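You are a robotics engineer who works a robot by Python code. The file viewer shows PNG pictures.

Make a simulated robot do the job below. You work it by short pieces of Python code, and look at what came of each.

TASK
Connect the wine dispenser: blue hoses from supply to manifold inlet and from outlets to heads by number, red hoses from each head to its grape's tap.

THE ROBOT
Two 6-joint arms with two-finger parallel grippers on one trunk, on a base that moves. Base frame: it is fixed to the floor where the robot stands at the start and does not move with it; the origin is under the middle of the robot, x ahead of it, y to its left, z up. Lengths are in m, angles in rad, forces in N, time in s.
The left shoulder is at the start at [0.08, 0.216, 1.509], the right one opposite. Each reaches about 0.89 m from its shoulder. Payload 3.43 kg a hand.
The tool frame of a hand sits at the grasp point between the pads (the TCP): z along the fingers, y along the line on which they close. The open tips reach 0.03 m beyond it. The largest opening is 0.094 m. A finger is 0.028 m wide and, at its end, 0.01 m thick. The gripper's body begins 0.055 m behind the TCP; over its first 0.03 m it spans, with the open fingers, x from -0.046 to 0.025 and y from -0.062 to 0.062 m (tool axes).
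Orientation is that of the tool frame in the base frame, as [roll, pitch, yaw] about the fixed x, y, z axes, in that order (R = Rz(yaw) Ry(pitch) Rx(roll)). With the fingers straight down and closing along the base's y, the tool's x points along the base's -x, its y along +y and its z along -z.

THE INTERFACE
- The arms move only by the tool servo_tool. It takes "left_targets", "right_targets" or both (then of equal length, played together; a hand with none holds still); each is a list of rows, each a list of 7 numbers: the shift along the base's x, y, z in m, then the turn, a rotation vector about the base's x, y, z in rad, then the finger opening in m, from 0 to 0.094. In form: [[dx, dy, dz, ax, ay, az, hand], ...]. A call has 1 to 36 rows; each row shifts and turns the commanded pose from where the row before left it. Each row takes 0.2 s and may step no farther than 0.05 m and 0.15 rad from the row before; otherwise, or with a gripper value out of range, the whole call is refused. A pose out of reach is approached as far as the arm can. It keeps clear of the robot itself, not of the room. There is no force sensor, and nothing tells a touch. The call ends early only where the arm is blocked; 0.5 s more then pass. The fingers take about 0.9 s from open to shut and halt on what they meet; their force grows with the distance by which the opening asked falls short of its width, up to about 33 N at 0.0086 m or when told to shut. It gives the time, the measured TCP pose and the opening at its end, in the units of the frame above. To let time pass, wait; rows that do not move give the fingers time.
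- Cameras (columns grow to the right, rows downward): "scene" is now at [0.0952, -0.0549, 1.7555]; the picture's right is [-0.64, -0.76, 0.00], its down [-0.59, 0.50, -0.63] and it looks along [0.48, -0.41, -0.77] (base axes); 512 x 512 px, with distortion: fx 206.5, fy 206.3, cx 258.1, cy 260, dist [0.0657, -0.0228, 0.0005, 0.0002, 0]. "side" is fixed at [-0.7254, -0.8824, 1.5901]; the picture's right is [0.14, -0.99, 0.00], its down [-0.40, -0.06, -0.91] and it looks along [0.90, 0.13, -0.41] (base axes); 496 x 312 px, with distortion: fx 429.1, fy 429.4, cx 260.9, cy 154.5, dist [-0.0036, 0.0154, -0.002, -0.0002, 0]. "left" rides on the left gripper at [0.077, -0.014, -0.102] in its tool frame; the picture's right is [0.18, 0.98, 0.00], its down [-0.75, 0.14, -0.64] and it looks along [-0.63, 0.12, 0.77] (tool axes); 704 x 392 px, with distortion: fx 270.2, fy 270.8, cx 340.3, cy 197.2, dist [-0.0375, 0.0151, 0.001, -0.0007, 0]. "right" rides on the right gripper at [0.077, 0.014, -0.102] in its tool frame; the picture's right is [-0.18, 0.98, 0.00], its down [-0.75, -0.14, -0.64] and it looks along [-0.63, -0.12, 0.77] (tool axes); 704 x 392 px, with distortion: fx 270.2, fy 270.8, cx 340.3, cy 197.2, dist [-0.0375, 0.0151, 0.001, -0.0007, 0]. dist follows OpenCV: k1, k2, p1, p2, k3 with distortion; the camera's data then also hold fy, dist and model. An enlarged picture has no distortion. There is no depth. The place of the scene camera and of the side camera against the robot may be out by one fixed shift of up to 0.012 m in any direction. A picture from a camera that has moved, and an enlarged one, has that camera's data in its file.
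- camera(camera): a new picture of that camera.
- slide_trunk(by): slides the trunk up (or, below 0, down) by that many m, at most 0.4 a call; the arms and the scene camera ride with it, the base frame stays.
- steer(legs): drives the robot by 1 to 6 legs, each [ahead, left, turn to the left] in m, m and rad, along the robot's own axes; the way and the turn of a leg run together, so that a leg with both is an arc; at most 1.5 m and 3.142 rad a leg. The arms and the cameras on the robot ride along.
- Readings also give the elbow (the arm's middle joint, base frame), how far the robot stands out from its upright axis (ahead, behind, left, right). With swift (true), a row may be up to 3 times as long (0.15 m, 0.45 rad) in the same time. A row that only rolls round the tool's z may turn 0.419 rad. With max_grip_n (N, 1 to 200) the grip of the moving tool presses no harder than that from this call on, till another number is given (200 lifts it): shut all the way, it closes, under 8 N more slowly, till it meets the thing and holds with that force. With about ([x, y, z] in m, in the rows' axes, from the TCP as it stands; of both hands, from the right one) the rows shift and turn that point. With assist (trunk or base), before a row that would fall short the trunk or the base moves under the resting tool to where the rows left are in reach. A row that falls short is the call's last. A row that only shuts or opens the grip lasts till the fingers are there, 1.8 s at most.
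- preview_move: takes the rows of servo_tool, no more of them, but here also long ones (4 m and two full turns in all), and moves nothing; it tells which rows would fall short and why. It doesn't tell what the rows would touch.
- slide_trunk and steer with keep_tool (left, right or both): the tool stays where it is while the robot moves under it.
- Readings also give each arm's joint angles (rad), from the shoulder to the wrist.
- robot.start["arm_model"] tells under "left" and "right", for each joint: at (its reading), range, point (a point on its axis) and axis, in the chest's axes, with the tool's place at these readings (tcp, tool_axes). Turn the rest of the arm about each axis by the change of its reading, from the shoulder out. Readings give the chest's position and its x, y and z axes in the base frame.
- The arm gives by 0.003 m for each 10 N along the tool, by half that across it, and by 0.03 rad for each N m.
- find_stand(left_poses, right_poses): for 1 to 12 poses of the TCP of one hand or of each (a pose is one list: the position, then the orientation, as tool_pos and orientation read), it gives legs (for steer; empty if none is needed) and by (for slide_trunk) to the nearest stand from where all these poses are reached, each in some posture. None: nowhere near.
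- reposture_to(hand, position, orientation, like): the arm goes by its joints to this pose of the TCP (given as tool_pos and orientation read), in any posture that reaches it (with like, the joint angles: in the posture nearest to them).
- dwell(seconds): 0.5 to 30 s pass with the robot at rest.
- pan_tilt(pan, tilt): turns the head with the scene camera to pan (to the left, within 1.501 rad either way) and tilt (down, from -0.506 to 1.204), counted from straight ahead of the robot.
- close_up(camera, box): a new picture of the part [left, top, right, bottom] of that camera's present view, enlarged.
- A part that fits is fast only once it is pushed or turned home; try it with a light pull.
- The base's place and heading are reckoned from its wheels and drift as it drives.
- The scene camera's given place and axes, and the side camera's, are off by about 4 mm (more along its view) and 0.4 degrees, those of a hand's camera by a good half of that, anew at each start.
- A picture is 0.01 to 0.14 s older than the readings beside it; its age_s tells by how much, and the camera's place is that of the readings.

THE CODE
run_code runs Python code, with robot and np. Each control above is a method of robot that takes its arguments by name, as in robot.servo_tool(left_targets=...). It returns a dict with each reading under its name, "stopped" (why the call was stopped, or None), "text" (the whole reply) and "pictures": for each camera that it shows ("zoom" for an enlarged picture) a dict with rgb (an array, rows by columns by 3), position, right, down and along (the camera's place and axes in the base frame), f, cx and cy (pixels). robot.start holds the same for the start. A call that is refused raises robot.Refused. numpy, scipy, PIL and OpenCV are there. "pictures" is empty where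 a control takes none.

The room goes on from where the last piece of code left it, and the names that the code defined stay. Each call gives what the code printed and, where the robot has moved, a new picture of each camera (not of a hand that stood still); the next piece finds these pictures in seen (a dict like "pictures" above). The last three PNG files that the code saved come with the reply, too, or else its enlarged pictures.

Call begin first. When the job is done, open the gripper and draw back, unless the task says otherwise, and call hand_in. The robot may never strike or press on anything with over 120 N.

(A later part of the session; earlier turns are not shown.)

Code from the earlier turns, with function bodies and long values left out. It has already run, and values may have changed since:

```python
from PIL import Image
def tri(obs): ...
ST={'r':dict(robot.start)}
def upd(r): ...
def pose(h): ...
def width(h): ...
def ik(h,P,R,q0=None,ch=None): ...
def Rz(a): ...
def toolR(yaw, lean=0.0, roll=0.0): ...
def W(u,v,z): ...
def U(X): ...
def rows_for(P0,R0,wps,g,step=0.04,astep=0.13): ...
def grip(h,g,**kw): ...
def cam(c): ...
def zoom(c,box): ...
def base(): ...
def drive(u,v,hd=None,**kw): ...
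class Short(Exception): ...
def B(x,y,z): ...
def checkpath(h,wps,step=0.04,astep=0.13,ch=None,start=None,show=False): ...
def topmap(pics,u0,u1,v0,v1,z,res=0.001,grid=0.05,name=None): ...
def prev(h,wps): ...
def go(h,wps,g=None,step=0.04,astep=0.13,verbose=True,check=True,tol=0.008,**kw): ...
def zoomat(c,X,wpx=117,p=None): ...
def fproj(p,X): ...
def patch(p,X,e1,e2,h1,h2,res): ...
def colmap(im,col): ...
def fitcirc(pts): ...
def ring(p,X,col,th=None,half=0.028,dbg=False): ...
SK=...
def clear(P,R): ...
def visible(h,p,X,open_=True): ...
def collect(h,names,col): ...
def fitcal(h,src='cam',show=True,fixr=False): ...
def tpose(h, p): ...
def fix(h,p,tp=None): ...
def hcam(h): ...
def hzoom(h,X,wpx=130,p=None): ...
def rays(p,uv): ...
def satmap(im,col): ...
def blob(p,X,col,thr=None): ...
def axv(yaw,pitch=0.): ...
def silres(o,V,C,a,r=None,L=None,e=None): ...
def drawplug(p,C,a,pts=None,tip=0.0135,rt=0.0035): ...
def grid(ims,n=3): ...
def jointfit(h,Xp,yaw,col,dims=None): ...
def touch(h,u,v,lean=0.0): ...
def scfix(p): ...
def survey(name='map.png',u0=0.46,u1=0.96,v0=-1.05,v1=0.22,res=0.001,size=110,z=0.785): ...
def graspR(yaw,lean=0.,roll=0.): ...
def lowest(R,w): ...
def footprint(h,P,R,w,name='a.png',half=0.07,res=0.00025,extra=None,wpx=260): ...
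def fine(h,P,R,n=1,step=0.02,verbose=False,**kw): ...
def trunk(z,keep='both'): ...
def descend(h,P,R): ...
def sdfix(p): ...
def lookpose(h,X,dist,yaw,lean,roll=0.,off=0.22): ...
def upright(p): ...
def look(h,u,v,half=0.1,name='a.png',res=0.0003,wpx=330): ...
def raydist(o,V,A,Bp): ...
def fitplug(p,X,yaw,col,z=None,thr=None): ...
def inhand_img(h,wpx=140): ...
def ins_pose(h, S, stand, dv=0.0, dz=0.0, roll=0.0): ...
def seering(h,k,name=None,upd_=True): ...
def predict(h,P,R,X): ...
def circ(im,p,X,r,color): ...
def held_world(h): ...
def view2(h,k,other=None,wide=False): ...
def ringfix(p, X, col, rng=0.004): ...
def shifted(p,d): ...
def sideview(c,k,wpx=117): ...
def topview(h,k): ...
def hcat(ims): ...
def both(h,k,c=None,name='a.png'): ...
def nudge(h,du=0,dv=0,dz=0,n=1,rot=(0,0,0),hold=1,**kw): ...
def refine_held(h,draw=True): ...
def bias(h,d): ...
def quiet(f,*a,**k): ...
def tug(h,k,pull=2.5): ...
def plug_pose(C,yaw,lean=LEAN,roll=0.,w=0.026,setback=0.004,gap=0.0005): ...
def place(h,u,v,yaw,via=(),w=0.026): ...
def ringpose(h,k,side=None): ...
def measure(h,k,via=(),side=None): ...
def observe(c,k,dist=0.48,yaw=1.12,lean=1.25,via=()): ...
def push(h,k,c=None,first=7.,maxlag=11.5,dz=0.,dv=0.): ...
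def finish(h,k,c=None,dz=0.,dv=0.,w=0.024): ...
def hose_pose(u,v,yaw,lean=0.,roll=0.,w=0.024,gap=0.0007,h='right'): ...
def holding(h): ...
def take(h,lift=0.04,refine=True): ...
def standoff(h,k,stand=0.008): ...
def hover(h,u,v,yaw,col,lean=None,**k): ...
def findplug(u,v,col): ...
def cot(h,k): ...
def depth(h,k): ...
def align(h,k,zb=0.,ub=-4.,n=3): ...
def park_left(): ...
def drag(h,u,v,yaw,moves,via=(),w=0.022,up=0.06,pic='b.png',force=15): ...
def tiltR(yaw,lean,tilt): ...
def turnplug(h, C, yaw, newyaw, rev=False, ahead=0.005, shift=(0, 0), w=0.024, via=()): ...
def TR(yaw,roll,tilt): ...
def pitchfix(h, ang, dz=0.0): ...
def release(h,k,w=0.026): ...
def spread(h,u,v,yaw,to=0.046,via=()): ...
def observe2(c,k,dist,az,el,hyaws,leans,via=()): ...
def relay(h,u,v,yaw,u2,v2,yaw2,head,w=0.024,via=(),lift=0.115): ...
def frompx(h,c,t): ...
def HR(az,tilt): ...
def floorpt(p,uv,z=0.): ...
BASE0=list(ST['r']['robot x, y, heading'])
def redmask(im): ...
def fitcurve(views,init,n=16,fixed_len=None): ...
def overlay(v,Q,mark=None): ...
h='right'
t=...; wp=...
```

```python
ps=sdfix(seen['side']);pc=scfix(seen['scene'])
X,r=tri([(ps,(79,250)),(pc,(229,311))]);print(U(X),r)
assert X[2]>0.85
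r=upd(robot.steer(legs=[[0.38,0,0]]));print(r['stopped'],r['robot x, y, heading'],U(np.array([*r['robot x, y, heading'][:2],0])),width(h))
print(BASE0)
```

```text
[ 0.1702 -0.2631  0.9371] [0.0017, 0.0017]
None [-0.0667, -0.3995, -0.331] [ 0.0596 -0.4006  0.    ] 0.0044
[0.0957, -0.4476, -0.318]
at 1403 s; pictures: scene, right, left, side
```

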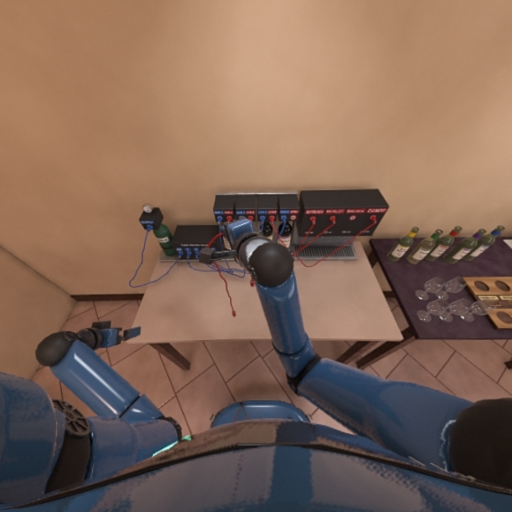

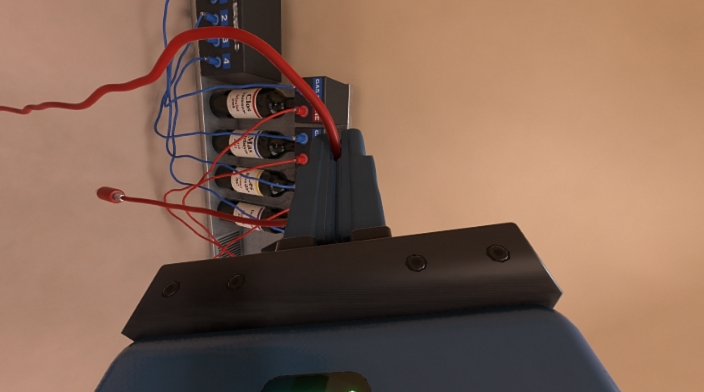

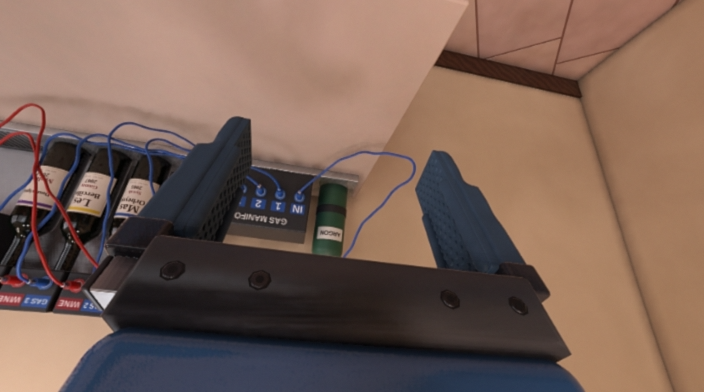

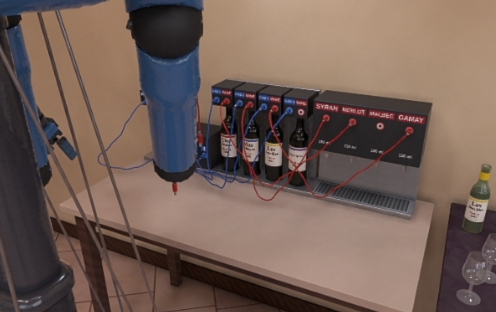

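```python
r=upd(robot.steer(legs=[[0.160,-0.045,0.016]]));print(r['stopped'],r['robot x, y, heading'],U(np.array([*r['robot x, y, heading'][:2],0])),width(h))
upd(robot.dwell(seconds=4));print(U(pose('right')[0]),U(pose('left')[0]))
```

```text
None [0.0679, -0.4887, -0.308] [ 0.2151 -0.444   0.    ] 0.0044
[ 0.7064 -0.3651  1.3907] [0.5814 0.0349 1.0494]
at 1413 s; pictures: scene, right, left, side
```

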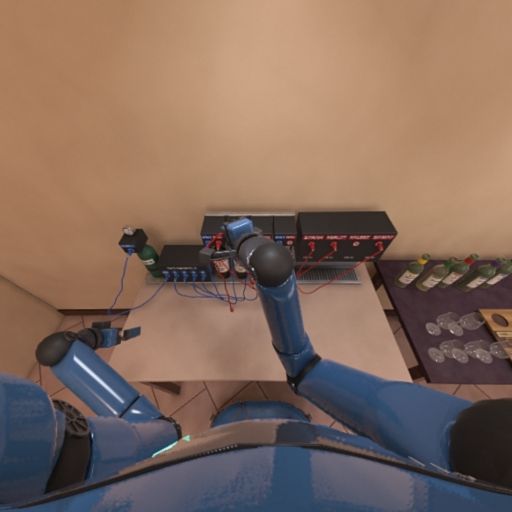

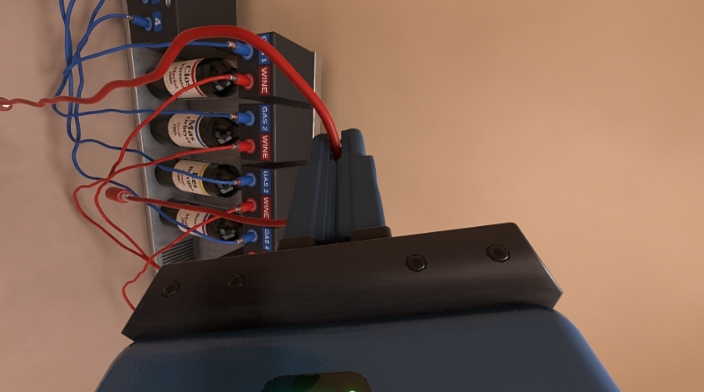

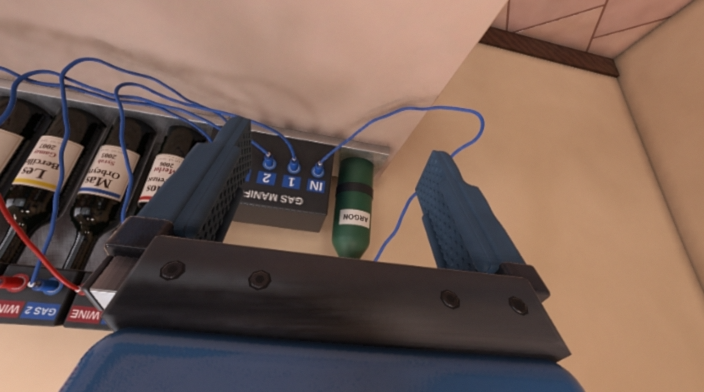

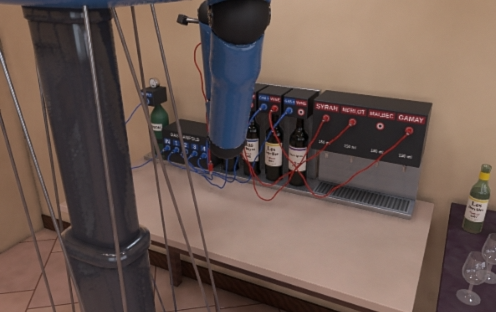

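```python
wp1=[(W(0.70,-0.37,1.285),Rz(0.4)@TR(-1.57,0,1.05))]
wp2=[(W(0.70,-0.45,1.22),Rz(0.3)@TR(-1.57,0,0.85)),(W(0.70,-0.58,1.10),Rz(0.1)@TR(-1.57,0,0.5)),(W(0.70,-0.70,0.97),TR(-1.57,0,0.2))]
t=prev(h,wp1+wp2);print(t);assert t is None
go(h,wp1,step=0.01,astep=0.04);upd(robot.dwell(seconds=5))
go(h,wp2,step=0.02,astep=0.07);print(width(h))
survey(v0=-1.05,v1=-0.1,res=0.0008)
```

```text
None
right at [ 0.6985 -0.3682  1.2841] err [-1.5  1.8 -0.9] ang [-0.002 -0.005  0.002] w 0.0044 q [-0.749, 0.176, 0.0, 2.307, -0.302, -1.461, 1.778]
right at [ 0.7012 -0.7     0.9696] err [ 1.2  0.  -0.4] ang [ 0.002  0.001 -0.003] w 0.0044 q [0.115, 0.023, 0.0, 1.742, 0.024, -1.564, 1.461]
0.0044
at 1431 s; pictures: scene, right, side, map.png
```

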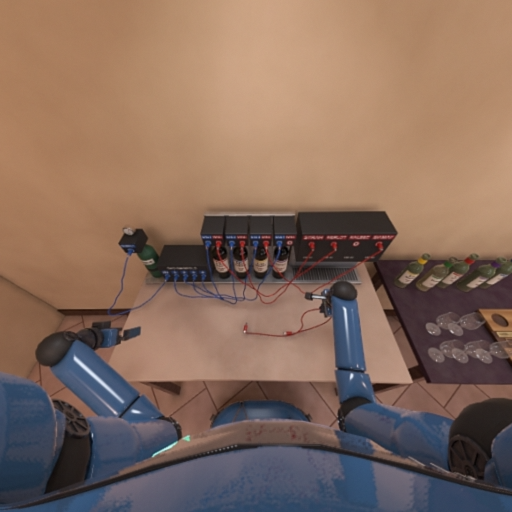

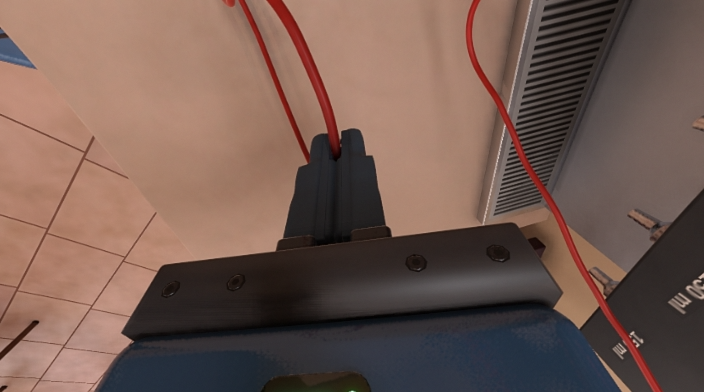

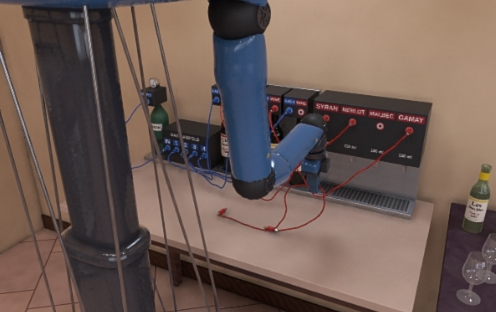

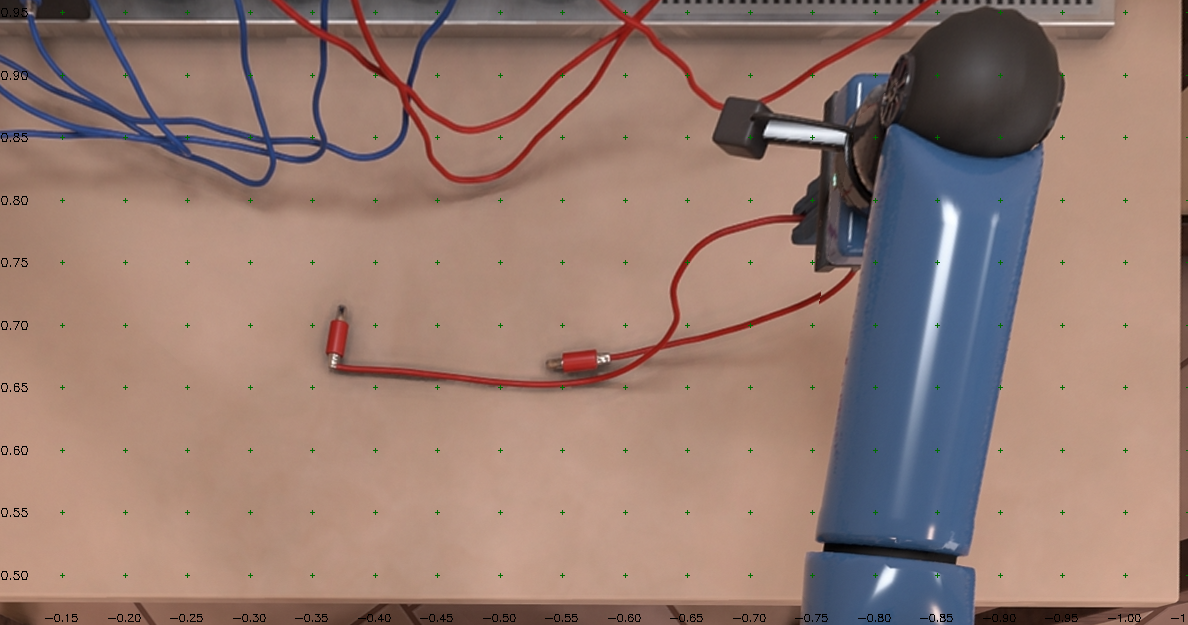

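```python
hover('left',0.690,-0.3705,-0.1,'r',via=[(W(0.66,-0.15,1.0),graspR(0,0.3)),(W(0.68,-0.33,0.90),graspR(-0.1,0.15))],setback=0.002)
```

```text
plug [ 0.6881 -0.3712  0.7887] -0.167 med 0.058 reach None c [-0.0035 -0.      0.0256]
at 1435 s; pictures: scene, left, side, a.png
```

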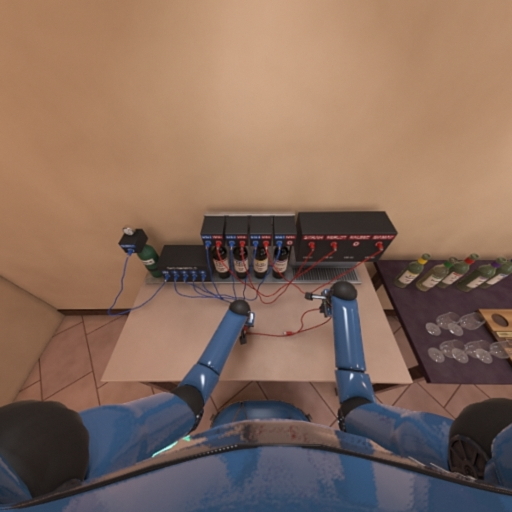

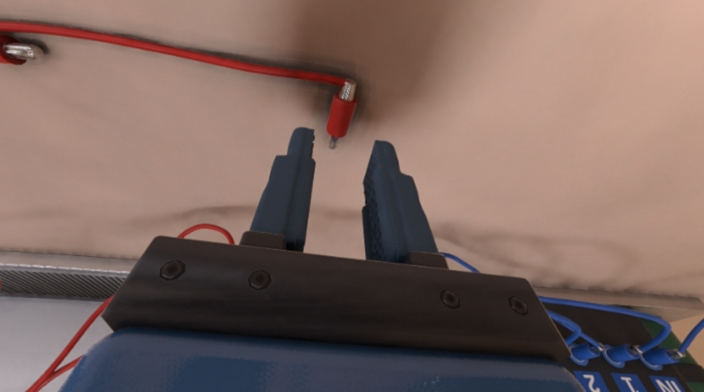

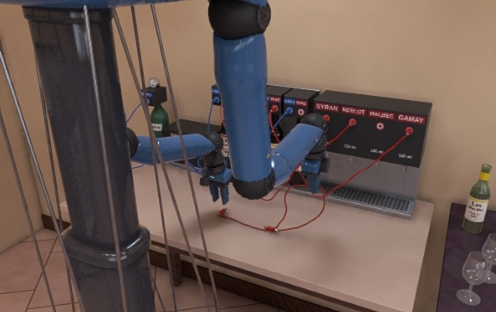

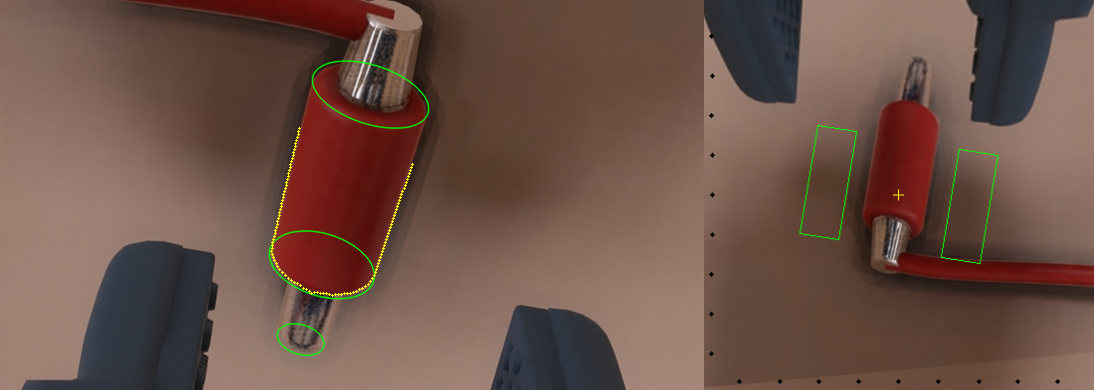

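```python
take('left')
```

```text
grasp err [-0.4  0.9  0.5]
width 0.0139 c [-0.004   0.      0.0261] lean 0.149
held shift y,up mm -0.22 -1.53 res 0.03
held shift y,up mm 0.25 -0.01 res 0.04
at 1439 s; pictures: scene, left, side, b.png
```

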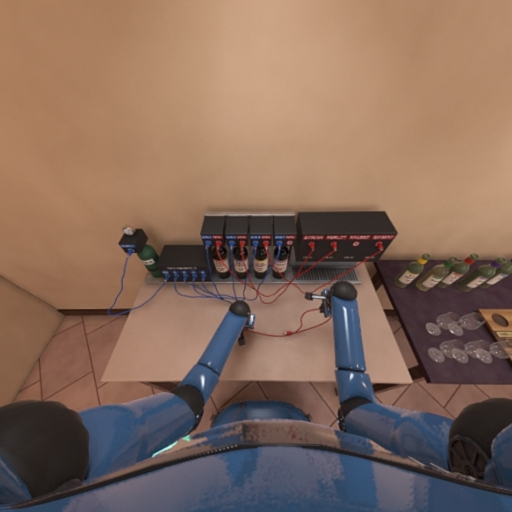

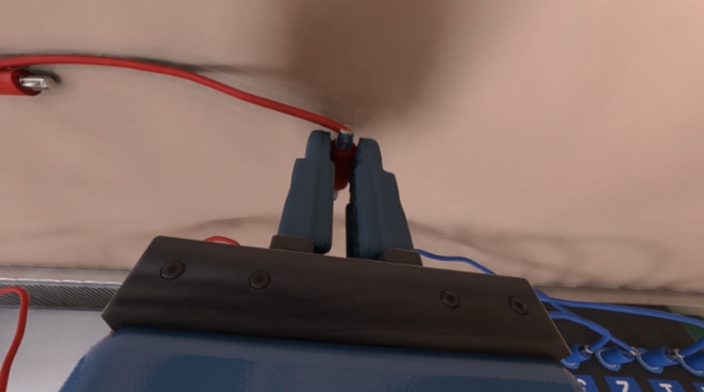

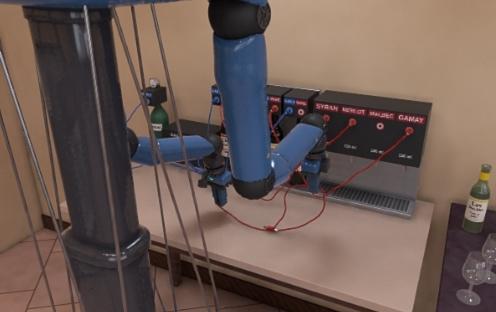

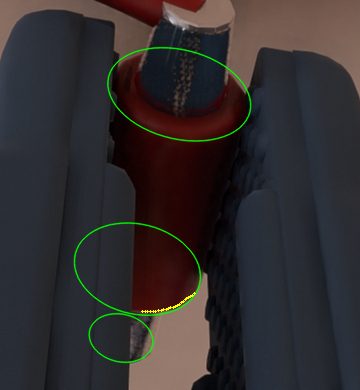

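```python
h='right'
go(h,[(W(0.70,-0.73,0.88),TR(-1.57,0,0.1)),(W(0.70,-0.745,0.822),TR(-1.57,0,0.0))],step=0.015)
grip(h,0.03)
go(h,[(W(0.70,-0.745,0.90),TR(-1.57,0,0.0))],step=0.02)
z=cam('scene');Image.fromarray(zoomat('scene',W(0.7,-0.6,0.78),150)['rgb']).save('b.png')
go(h,[(W(0.70,-0.76,1.02),graspR(-0.5,0.3)),(W(0.78,-0.72,1.19),graspR(0,0.6))],g=0.094)
oM=seering(h,'Malbec','a.png');o4=seering(h,'w4','c.png')
```

```text
right at [ 0.6991 -0.744   0.8238] err [-0.9  1.   1.8] ang [ 0.001  0.004 -0.002] w 0.0044 q [0.211, 0.234, 0.0, 1.019, 0.0, -1.257, 1.36]
right at [ 0.6978 -0.7459  0.8995] err [-2.2 -0.9 -0.5] ang [ 0.001  0.002 -0.002] w 0.0302 q [0.215, 0.164, 0.0, 1.363, 0.0, -1.531, 1.356]
right at [ 0.7826 -0.7185  1.1886] err [ 2.6  1.5 -1.4] ang [-0.001  0.006  0.004] w 0.0938 q [0.162, 0.232, 0.0, 2.108, 0.094, -1.751, -0.122]
no ring
right w4 [ 0.9316 -0.5665  1.1147] d [  2.  -13.9   0.6] n 107
at 1447 s; pictures: scene, right, side, b.png, c.png
```

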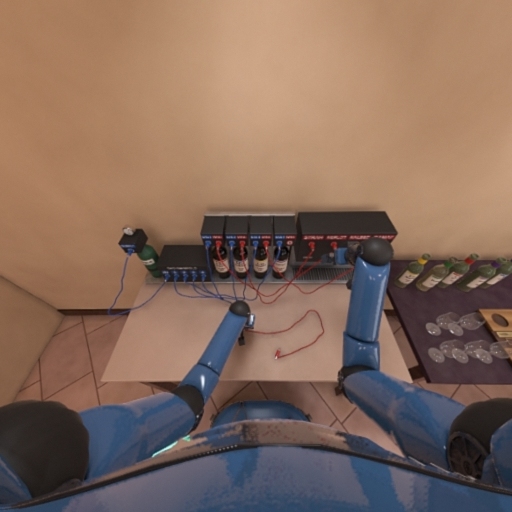

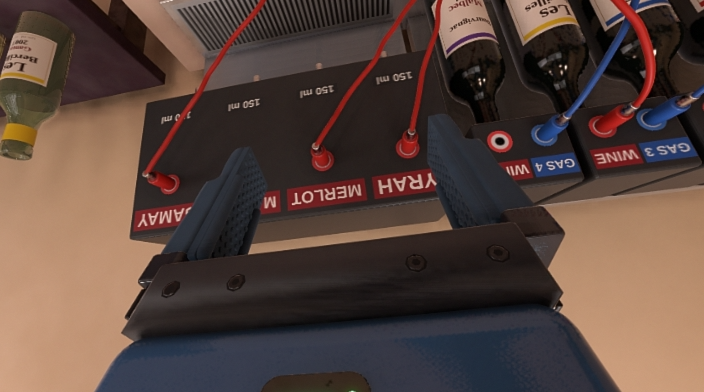

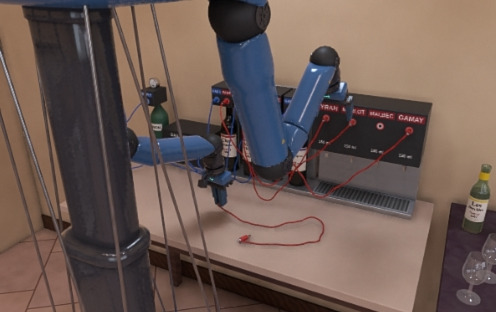

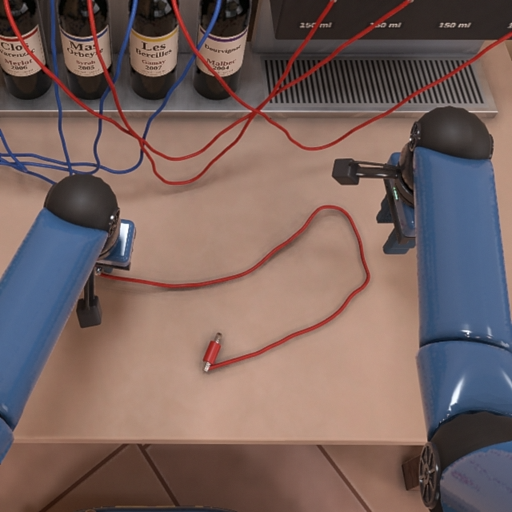

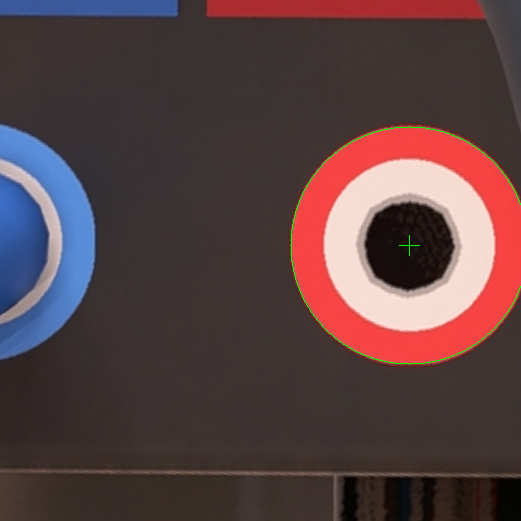

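```python
dS=o4['S']-SK['w4'];dS[2]=0
for k in SK: SK[k]=SK[k]+dS
obs={'w4':[],'Malbec':[]}
for v in(-0.64,-0.76,-0.90):
    go(h,[(W(0.83,v,1.175),graspR(0,0.45))],g=0.02,verbose=False);upd(robot.dwell(seconds=0.5))
    for k in obs:
        if abs(U(SK[k])[1]-v)<0.21:
            o=seering(h,k)
            if o is not None and o['n']>90: obs[k].append(o)
for k in obs:
    A=np.zeros((3,3));b=np.zeros(3)
    for o in obs[k]:
        d=o['X']-o['o'];d/=np.linalg.norm(d);M=np.eye(3)-np.outer(d,d);A+=M;b+=M@o['o']
    if len(obs[k])>1: print(k,'tri',U(np.linalg.solve(A,b)),'mean',U(np.mean([o['S'] for o in obs[k]],0)))
```

```text
right w4 [ 0.93   -0.5665  1.1133] d [-1.6  0.  -0.8] n 120
right Malbec [ 0.9252 -0.8404  1.1059] d [-8.4  3.5  1.3] n 120
right w4 [ 0.9324 -0.5666  1.1134] d [ 0.8 -0.1 -0.7] n 120
right Malbec [ 0.9267 -0.8434  1.1058] d [-6.8  0.5  1.2] n 120
right Malbec [ 0.9292 -0.8431  1.1051] d [-4.3  0.7  0.5] n 120
w4 tri [ 0.933  -0.5658  1.1124] mean [ 0.9312 -0.5666  1.1134]
Malbec tri [ 0.9282 -0.8435  1.1049] mean [ 0.927  -0.8423  1.1056]
at 1454 s; pictures: scene, right, side, 3044_zoom.png, 3046_zoom.png, 3051_zoom.png
```

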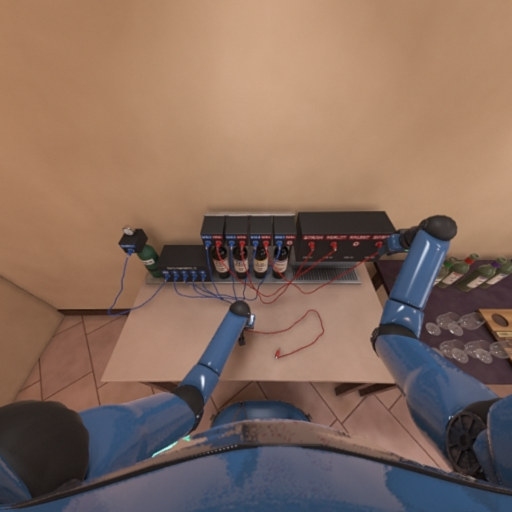

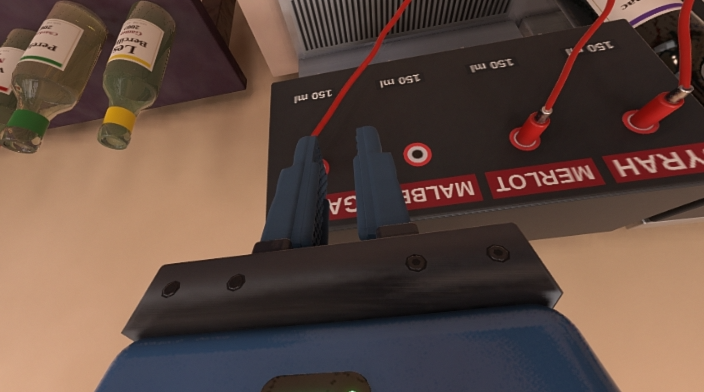

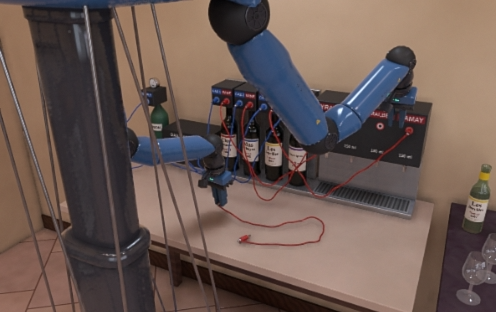

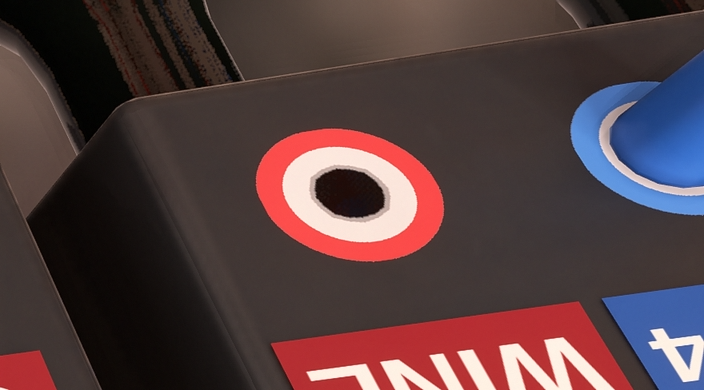

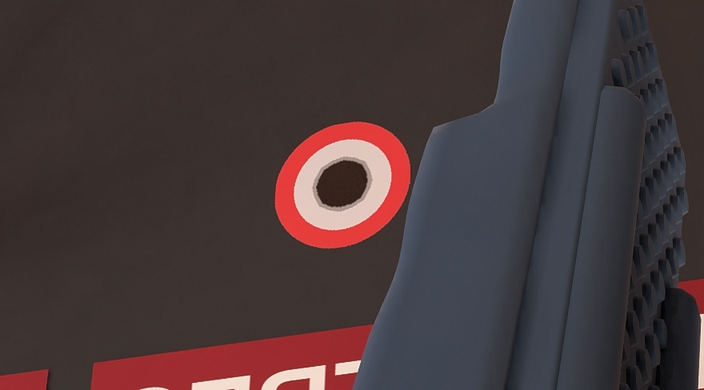

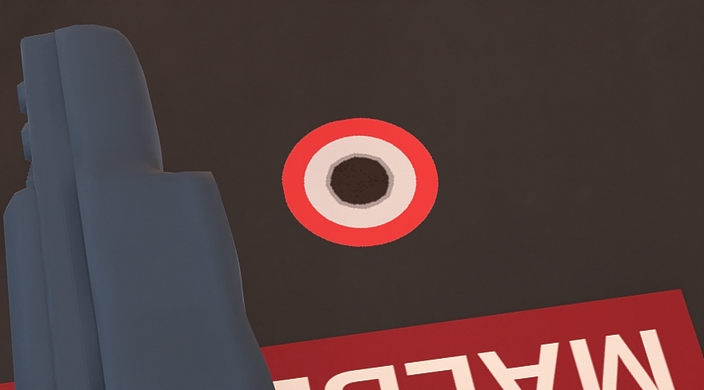

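```python
SK['w4']=W(0.9315,-0.5665,1.1136);SK['Malbec']=W(0.9285,-0.8433,1.1051)
observe('right','w4',dist=0.55,yaw=1.12,lean=1.15,via=[(W(0.76,-0.94,1.22),graspR(0.5,0.8))])
h='left'
wp=[(W(0.70,-0.38,0.95),graspR(-0.1,0.15)),(W(0.73,-0.40,1.09),tiltR(0,0.15,0.25)),(W(0.76,-0.45,1.22),graspR(0,0.75))]
go(h,wp,step=0.02,astep=0.08);holding(h)
```

```text
observer [ 0.7444 -0.9459  1.2517] [0.11  0.415]
Traceback (most recent call last):
  File "code189", line 2, in <module>
    observe('right','w4',dist=0.55,yaw=1.12,lean=1.15,via=[(W(0.76,-0.94,1.22),graspR(0.5,0.8))])
    ~~~~~~~^^^^^^^^^^^^^^^^^^^^^^^^^^^^^^^^^^^^^^^^^^^^^^^^^^^^^^^^^^^^^^^^^^^^^^^^^^^^^^^^^^^^^^
  File "code68", line 13, in observe
    go(c,list(via)+[(Pl,Rl)],g=0.094,verbose=False)
    ~~^^^^^^^^^^^^^^^^^^^^^^^^^^^^^^^^^^^^^^^^^^^^^
  File "code11", line 9, in go
    if t: raise Short(t)
          ^^^^^^^^^^^^^^
Short: right hand would fall short: row 2 (row 2: joint 5 at its end (1 is at the shoulder); short by 0.011 m and 0.192 rad; no clear posture reaches the last pose from here; it does with the base -0.071 m ahead and -0.071 to the left; it does with the tool turned by [-0.07, -0.07, -0.244] rad about the base axes; with assist the robot looks for a place from which the rows are in reach)
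at 1454 s; pictures: scene, side
```

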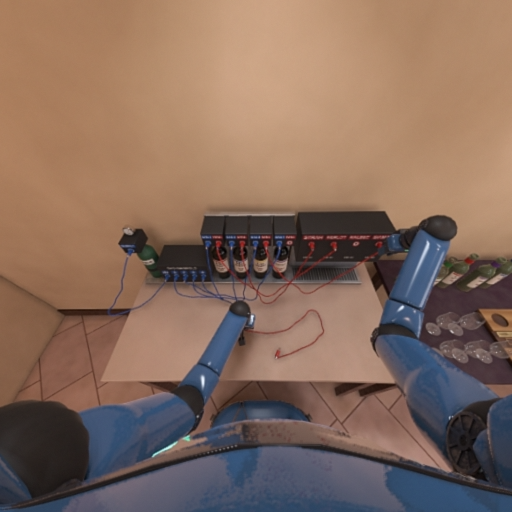

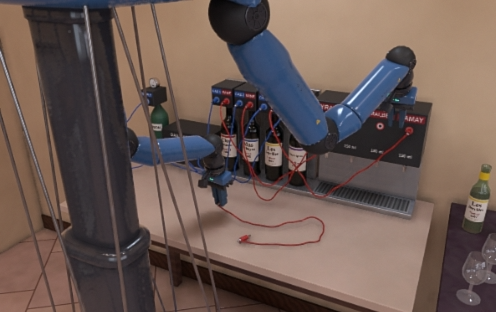

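```python
observe2('right','w4',0.48,1.12,0.25,[0.9,0.8,0.6],[1.1,1.25],via=[(W(0.78,-0.93,1.22),graspR(0.4,0.8))])
h='left'
wp=[(W(0.70,-0.38,0.95),graspR(-0.1,0.15)),(W(0.73,-0.40,1.09),tiltR(0,0.15,0.25)),(W(0.76,-0.45,1.22),graspR(0,0.75))]
go(h,wp,step=0.02,astep=0.08);holding(h)
```

```text
observer [ 0.7988 -0.8957  1.2545] 0.9 1.1 [0.057 0.424]
left at [ 0.7591 -0.4506  1.222 ] err [-0.9 -0.6  2. ] ang [-0.003  0.005  0.001] w 0.0139 q [-0.604, 0.298, 0.0, 2.065, -0.398, -1.7, 0.417]
at 1461 s; pictures: scene, right, left, side
```

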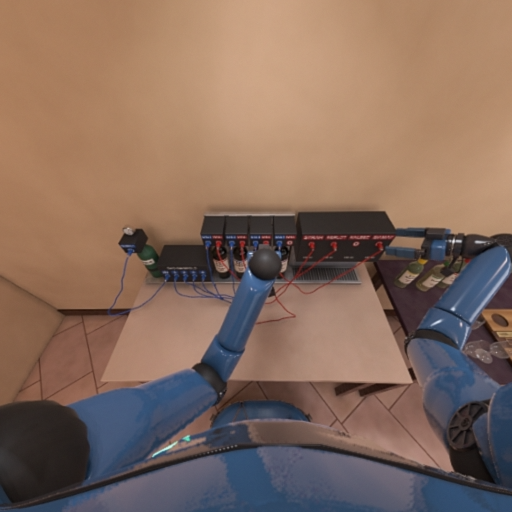

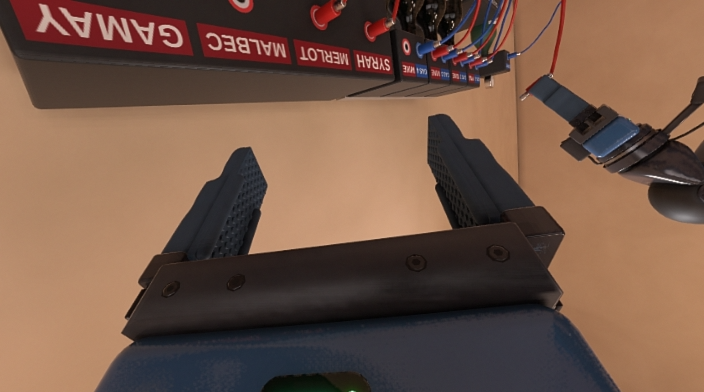

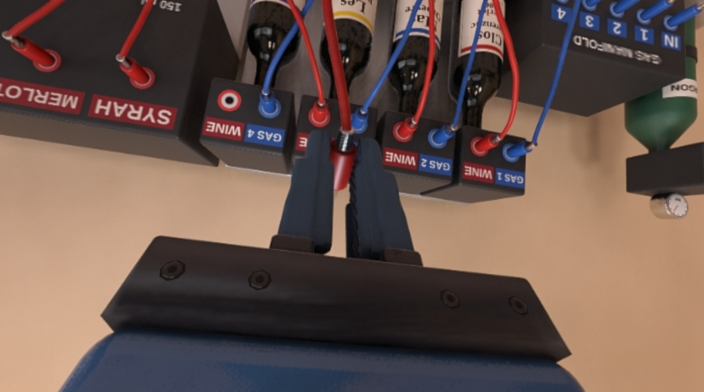

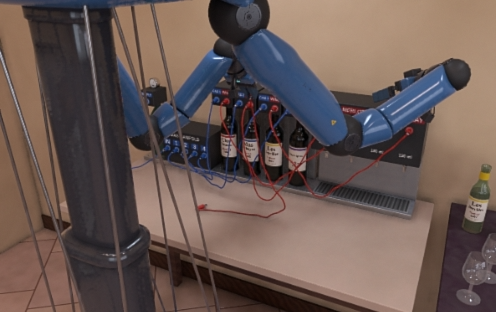

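```python
v=U(SK['w4'])[1]
go(h,[(W(0.79,v+0.02,1.19),graspR(0,0.55)),(W(0.84,v,1.16),graspR(0,0.3))],step=0.02,astep=0.08)
standoff(h,'w4')
both(h,'w4','right')
```

```text
left at [ 0.84   -0.567   1.1572] err [-0.  -0.5 -2.8] ang [-0.005 -0.003 -0.006] w 0.0139 q [-0.613, 0.766, 0.0, 1.18, -0.171, -1.689, 0.567]
Traceback (most recent call last):
  File "code191", line 3, in <module>
    standoff(h,'w4')
    ~~~~~~~~^^^^^^^^
  File "code76", line 12, in standoff
    holding(h);_standoff(h,k,stand);holding(h)
               ~~~~~~~~~^^^^^^^^^^^
  File "code61", line 9, in standoff
    if t: raise Short(t)
          ^^^^^^^^^^^^^^
Short: left hand would fall short: row 2 (row 2: the arm is stretched; short by 0.021 m and 0.0 rad; the last pose is in reach with the trunk moved by -0.1 m; with assist the robot looks for a place from which the rows are in reach)
at 1464 s; pictures: scene, left, side
```

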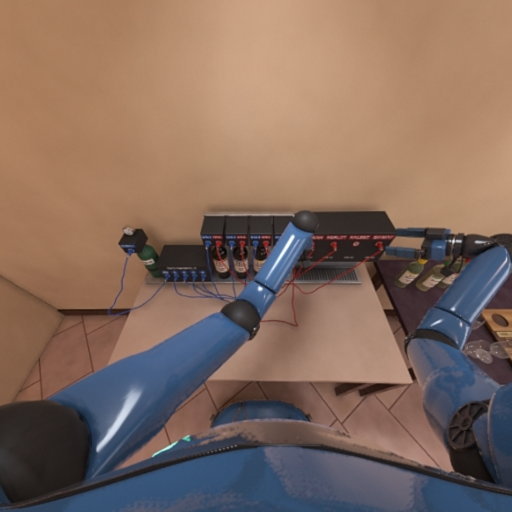

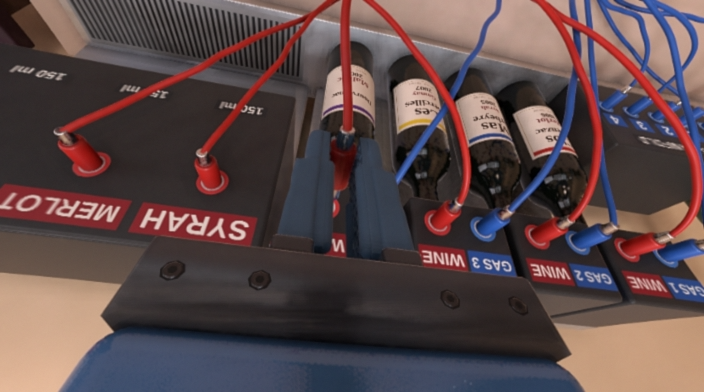

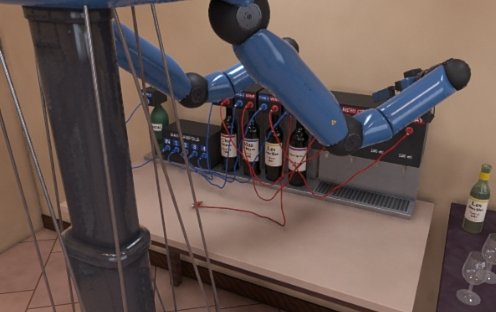

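```python
trunk(1.42,keep='both');holding(h)
print(ST['r']['left_joint angles'],ST['r']['right_joint angles'],ST['r']['stopped'])
print(prev(h,[ins_pose(h,SK['w4'],0.03),ins_pose(h,SK['w4'],-0.022)]))
print(prev(h,[ins_pose(h,SK['w4'],0.03),ins_pose(h,SK['w4'],-0.035)]))
```

```text
chest 1.4203 [ 0.8409 -0.5679  1.1582] [ 0.7973 -0.8942  1.2571]
[-0.613, 0.867, 0.0, 1.274, -0.18, -1.883, 0.532] [0.777, 0.735, 0.0, 1.524, 1.251, -1.937, -0.967] None
None
left hand would fall short: row 2 (row 2: the arm is stretched; short by 0.014 m and 0.0 rad; no clear posture reaches the last pose from here; it does with the base 0.1 m ahead and 0.0 to the left; it does with the tool turned by [-0.157, -0.506, 0.0] rad about the base axes; with assist the robot looks for a place from which the rows are in reach)
at 1466 s; pictures: scene, side
```

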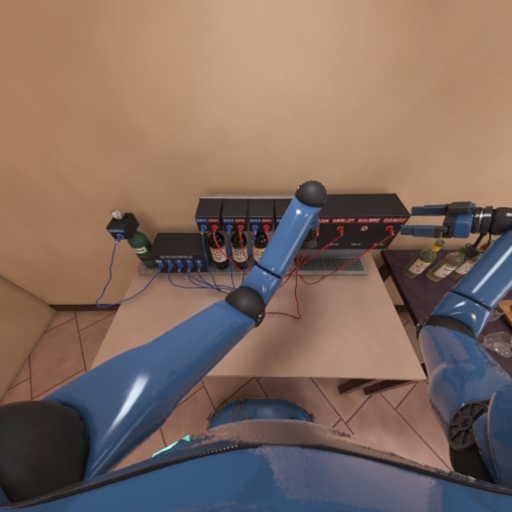

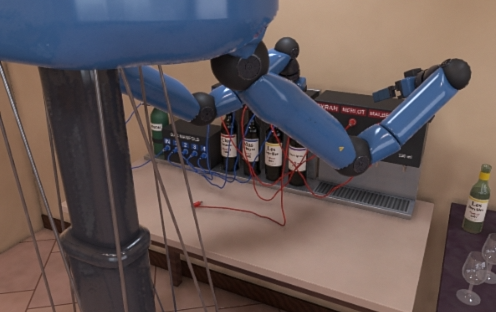

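```python
r=upd(robot.steer(legs=[[0.012,-0.08,0]],keep_tool='both'));print(r['stopped'],U(np.array([*r['robot x, y, heading'][:2],0])),r['robot x, y, heading'][2])
holding(h);print(U(pose('left')[0]),U(pose('right')[0]))
trunk(1.47,keep='both')
print(prev(h,[ins_pose(h,SK['w4'],0.03),ins_pose(h,SK['w4'],-0.04)]))
o=seering('right','w4')
o=seering('left','w4')
```

```text
None [ 0.2298 -0.5235  0.    ] -0.31
[ 0.8414 -0.5668  1.1579] [ 0.7988 -0.8926  1.2564]
chest 1.4695 [ 0.8413 -0.5674  1.1568] [ 0.7986 -0.8931  1.2559]
None
right w4 [ 0.9326 -0.563   1.1142] d [1.1 3.5 0.6] n 120
left w4 [ 0.9318 -0.5666  1.1117] d [ 0.3 -0.1 -1.9] n 34
at 1470 s; pictures: scene, side, 3073_zoom.png, 3075_zoom.png
```

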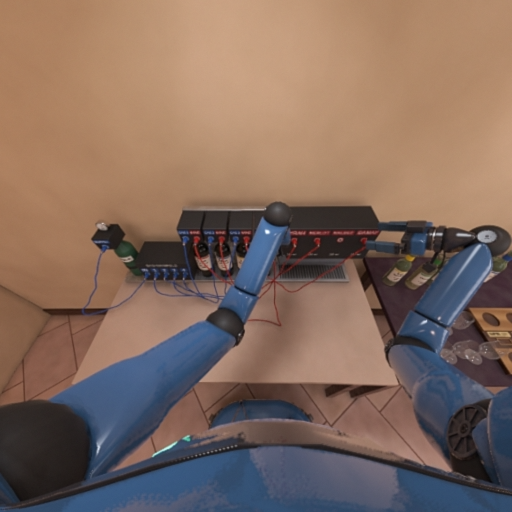

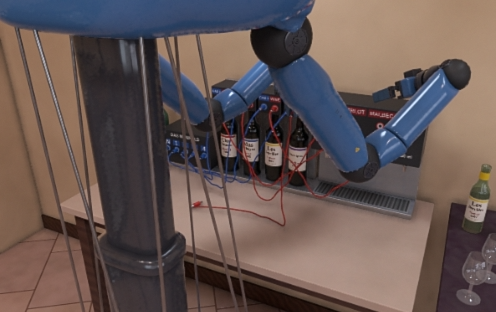

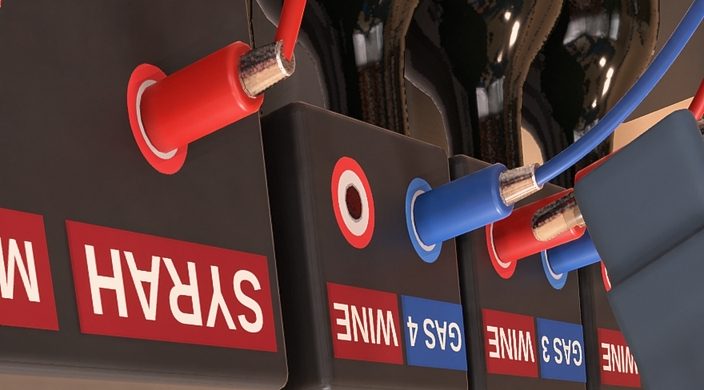

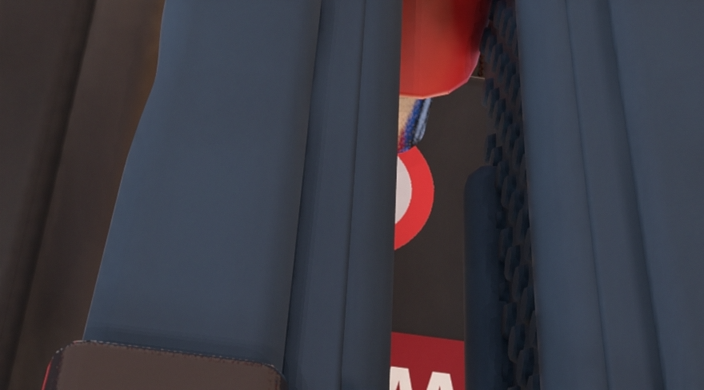

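```python
standoff(h,'w4')
both(h,'w4','right')
```

```text
fine err [-0.3 -0.5 -0.7] [-0.002  0.003  0.002]
left ring shift [ 0.   0.4 -1.4] score 28.6 tip-ring mm [-8.3 -0.9  0.6]
right ring shift [ 0.   1.6 -0.4] score 75.9
at 1473 s; pictures: scene, left, side, a.png
```

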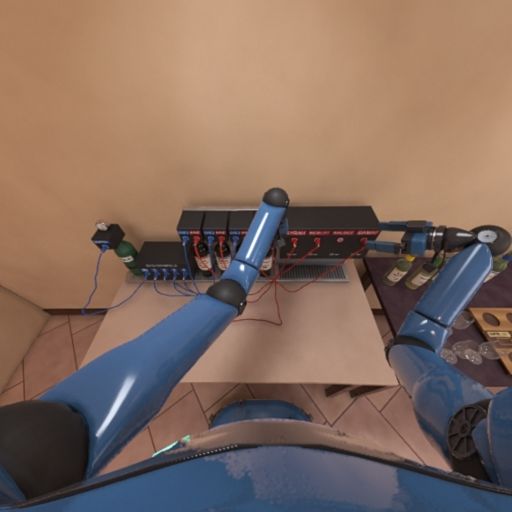

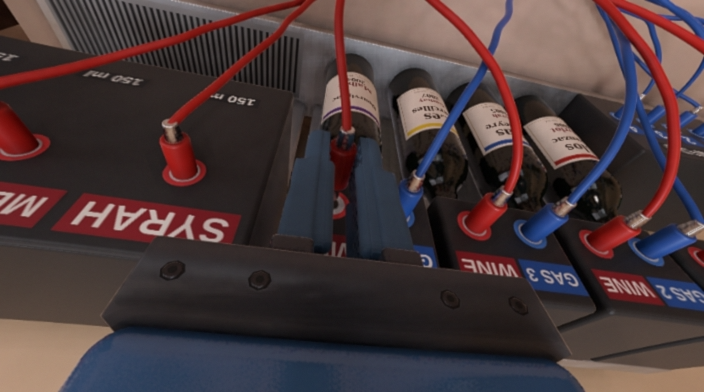

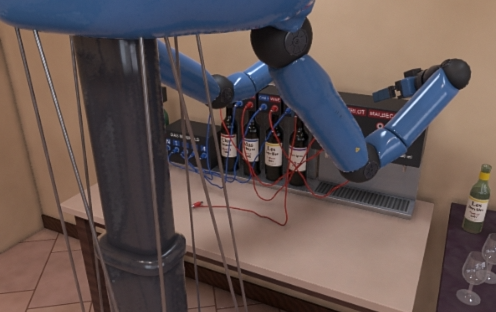

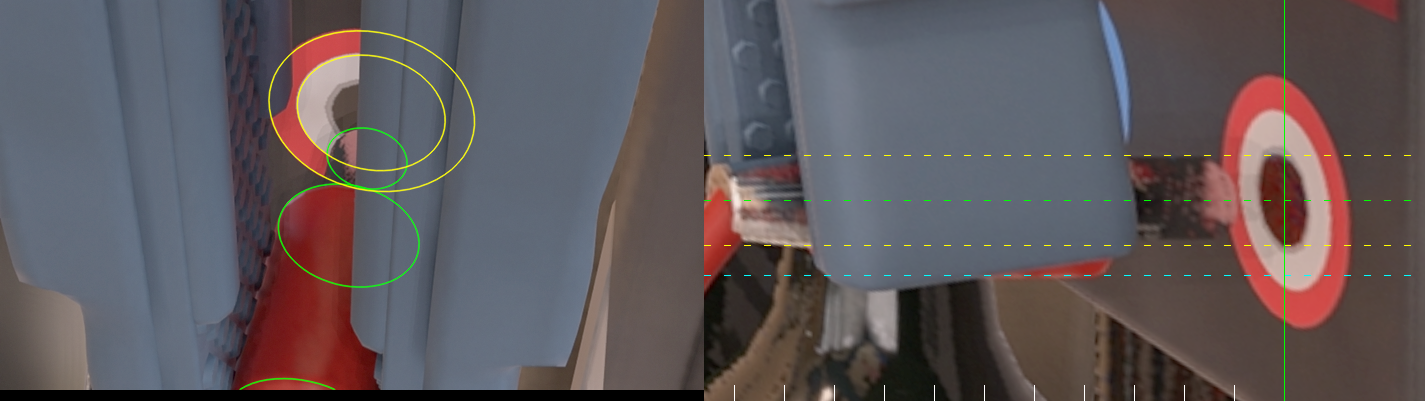

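```python
align(h,'w4',zb=0.2,ub=-5.5)
both(h,'w4','right')
```

```text
align (-8.3 -1.3 0.5) (-5.4 0.4 0.1)
left ring shift [ 0.   0.5 -0.6] score 26.9 tip-ring mm [-5.3  0.4  0. ]
right ring shift [ 0.   1.6 -0.4] score 70.5
at 1474 s; pictures: scene, side, a.png
```

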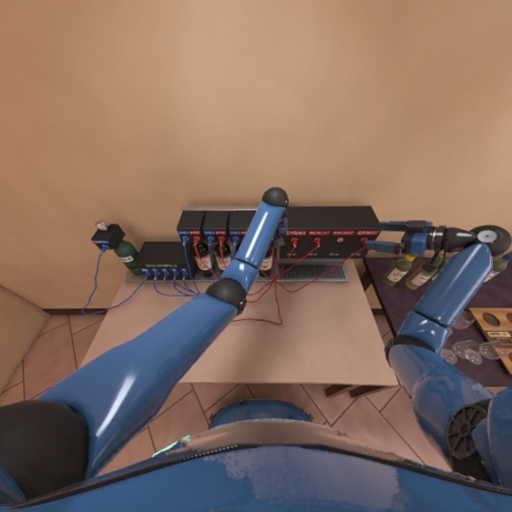

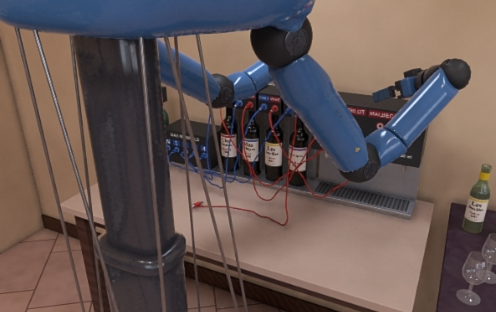

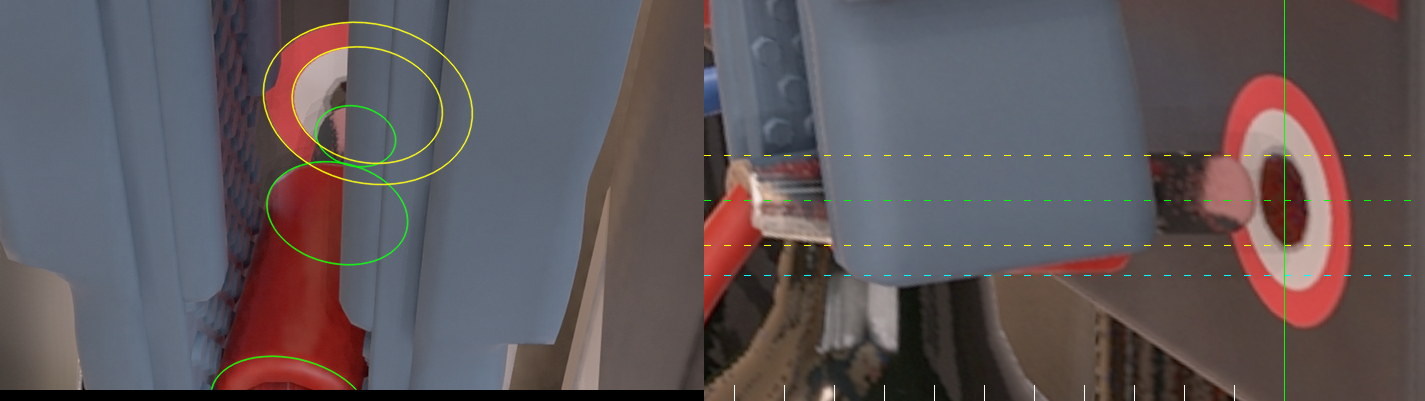

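```python
finish('left','w4','right',dz=-0.6,dv=-0.3)
```

```text
7:1.2(lag 0.7) 12:3.1(lag 3.1) 16:6.7(lag 2.4) 19:7.7(lag 5.4) 22:12.0(lag 4.7) 24:12.4(lag 6.1) 26:12.5(lag 8.0) off [12.4 -0.3  0.1] w 0.0139
tug: depth home 12.6 pulled 12.5 neutral 12.5
at 1485 s; pictures: scene, left, side, a.png
```

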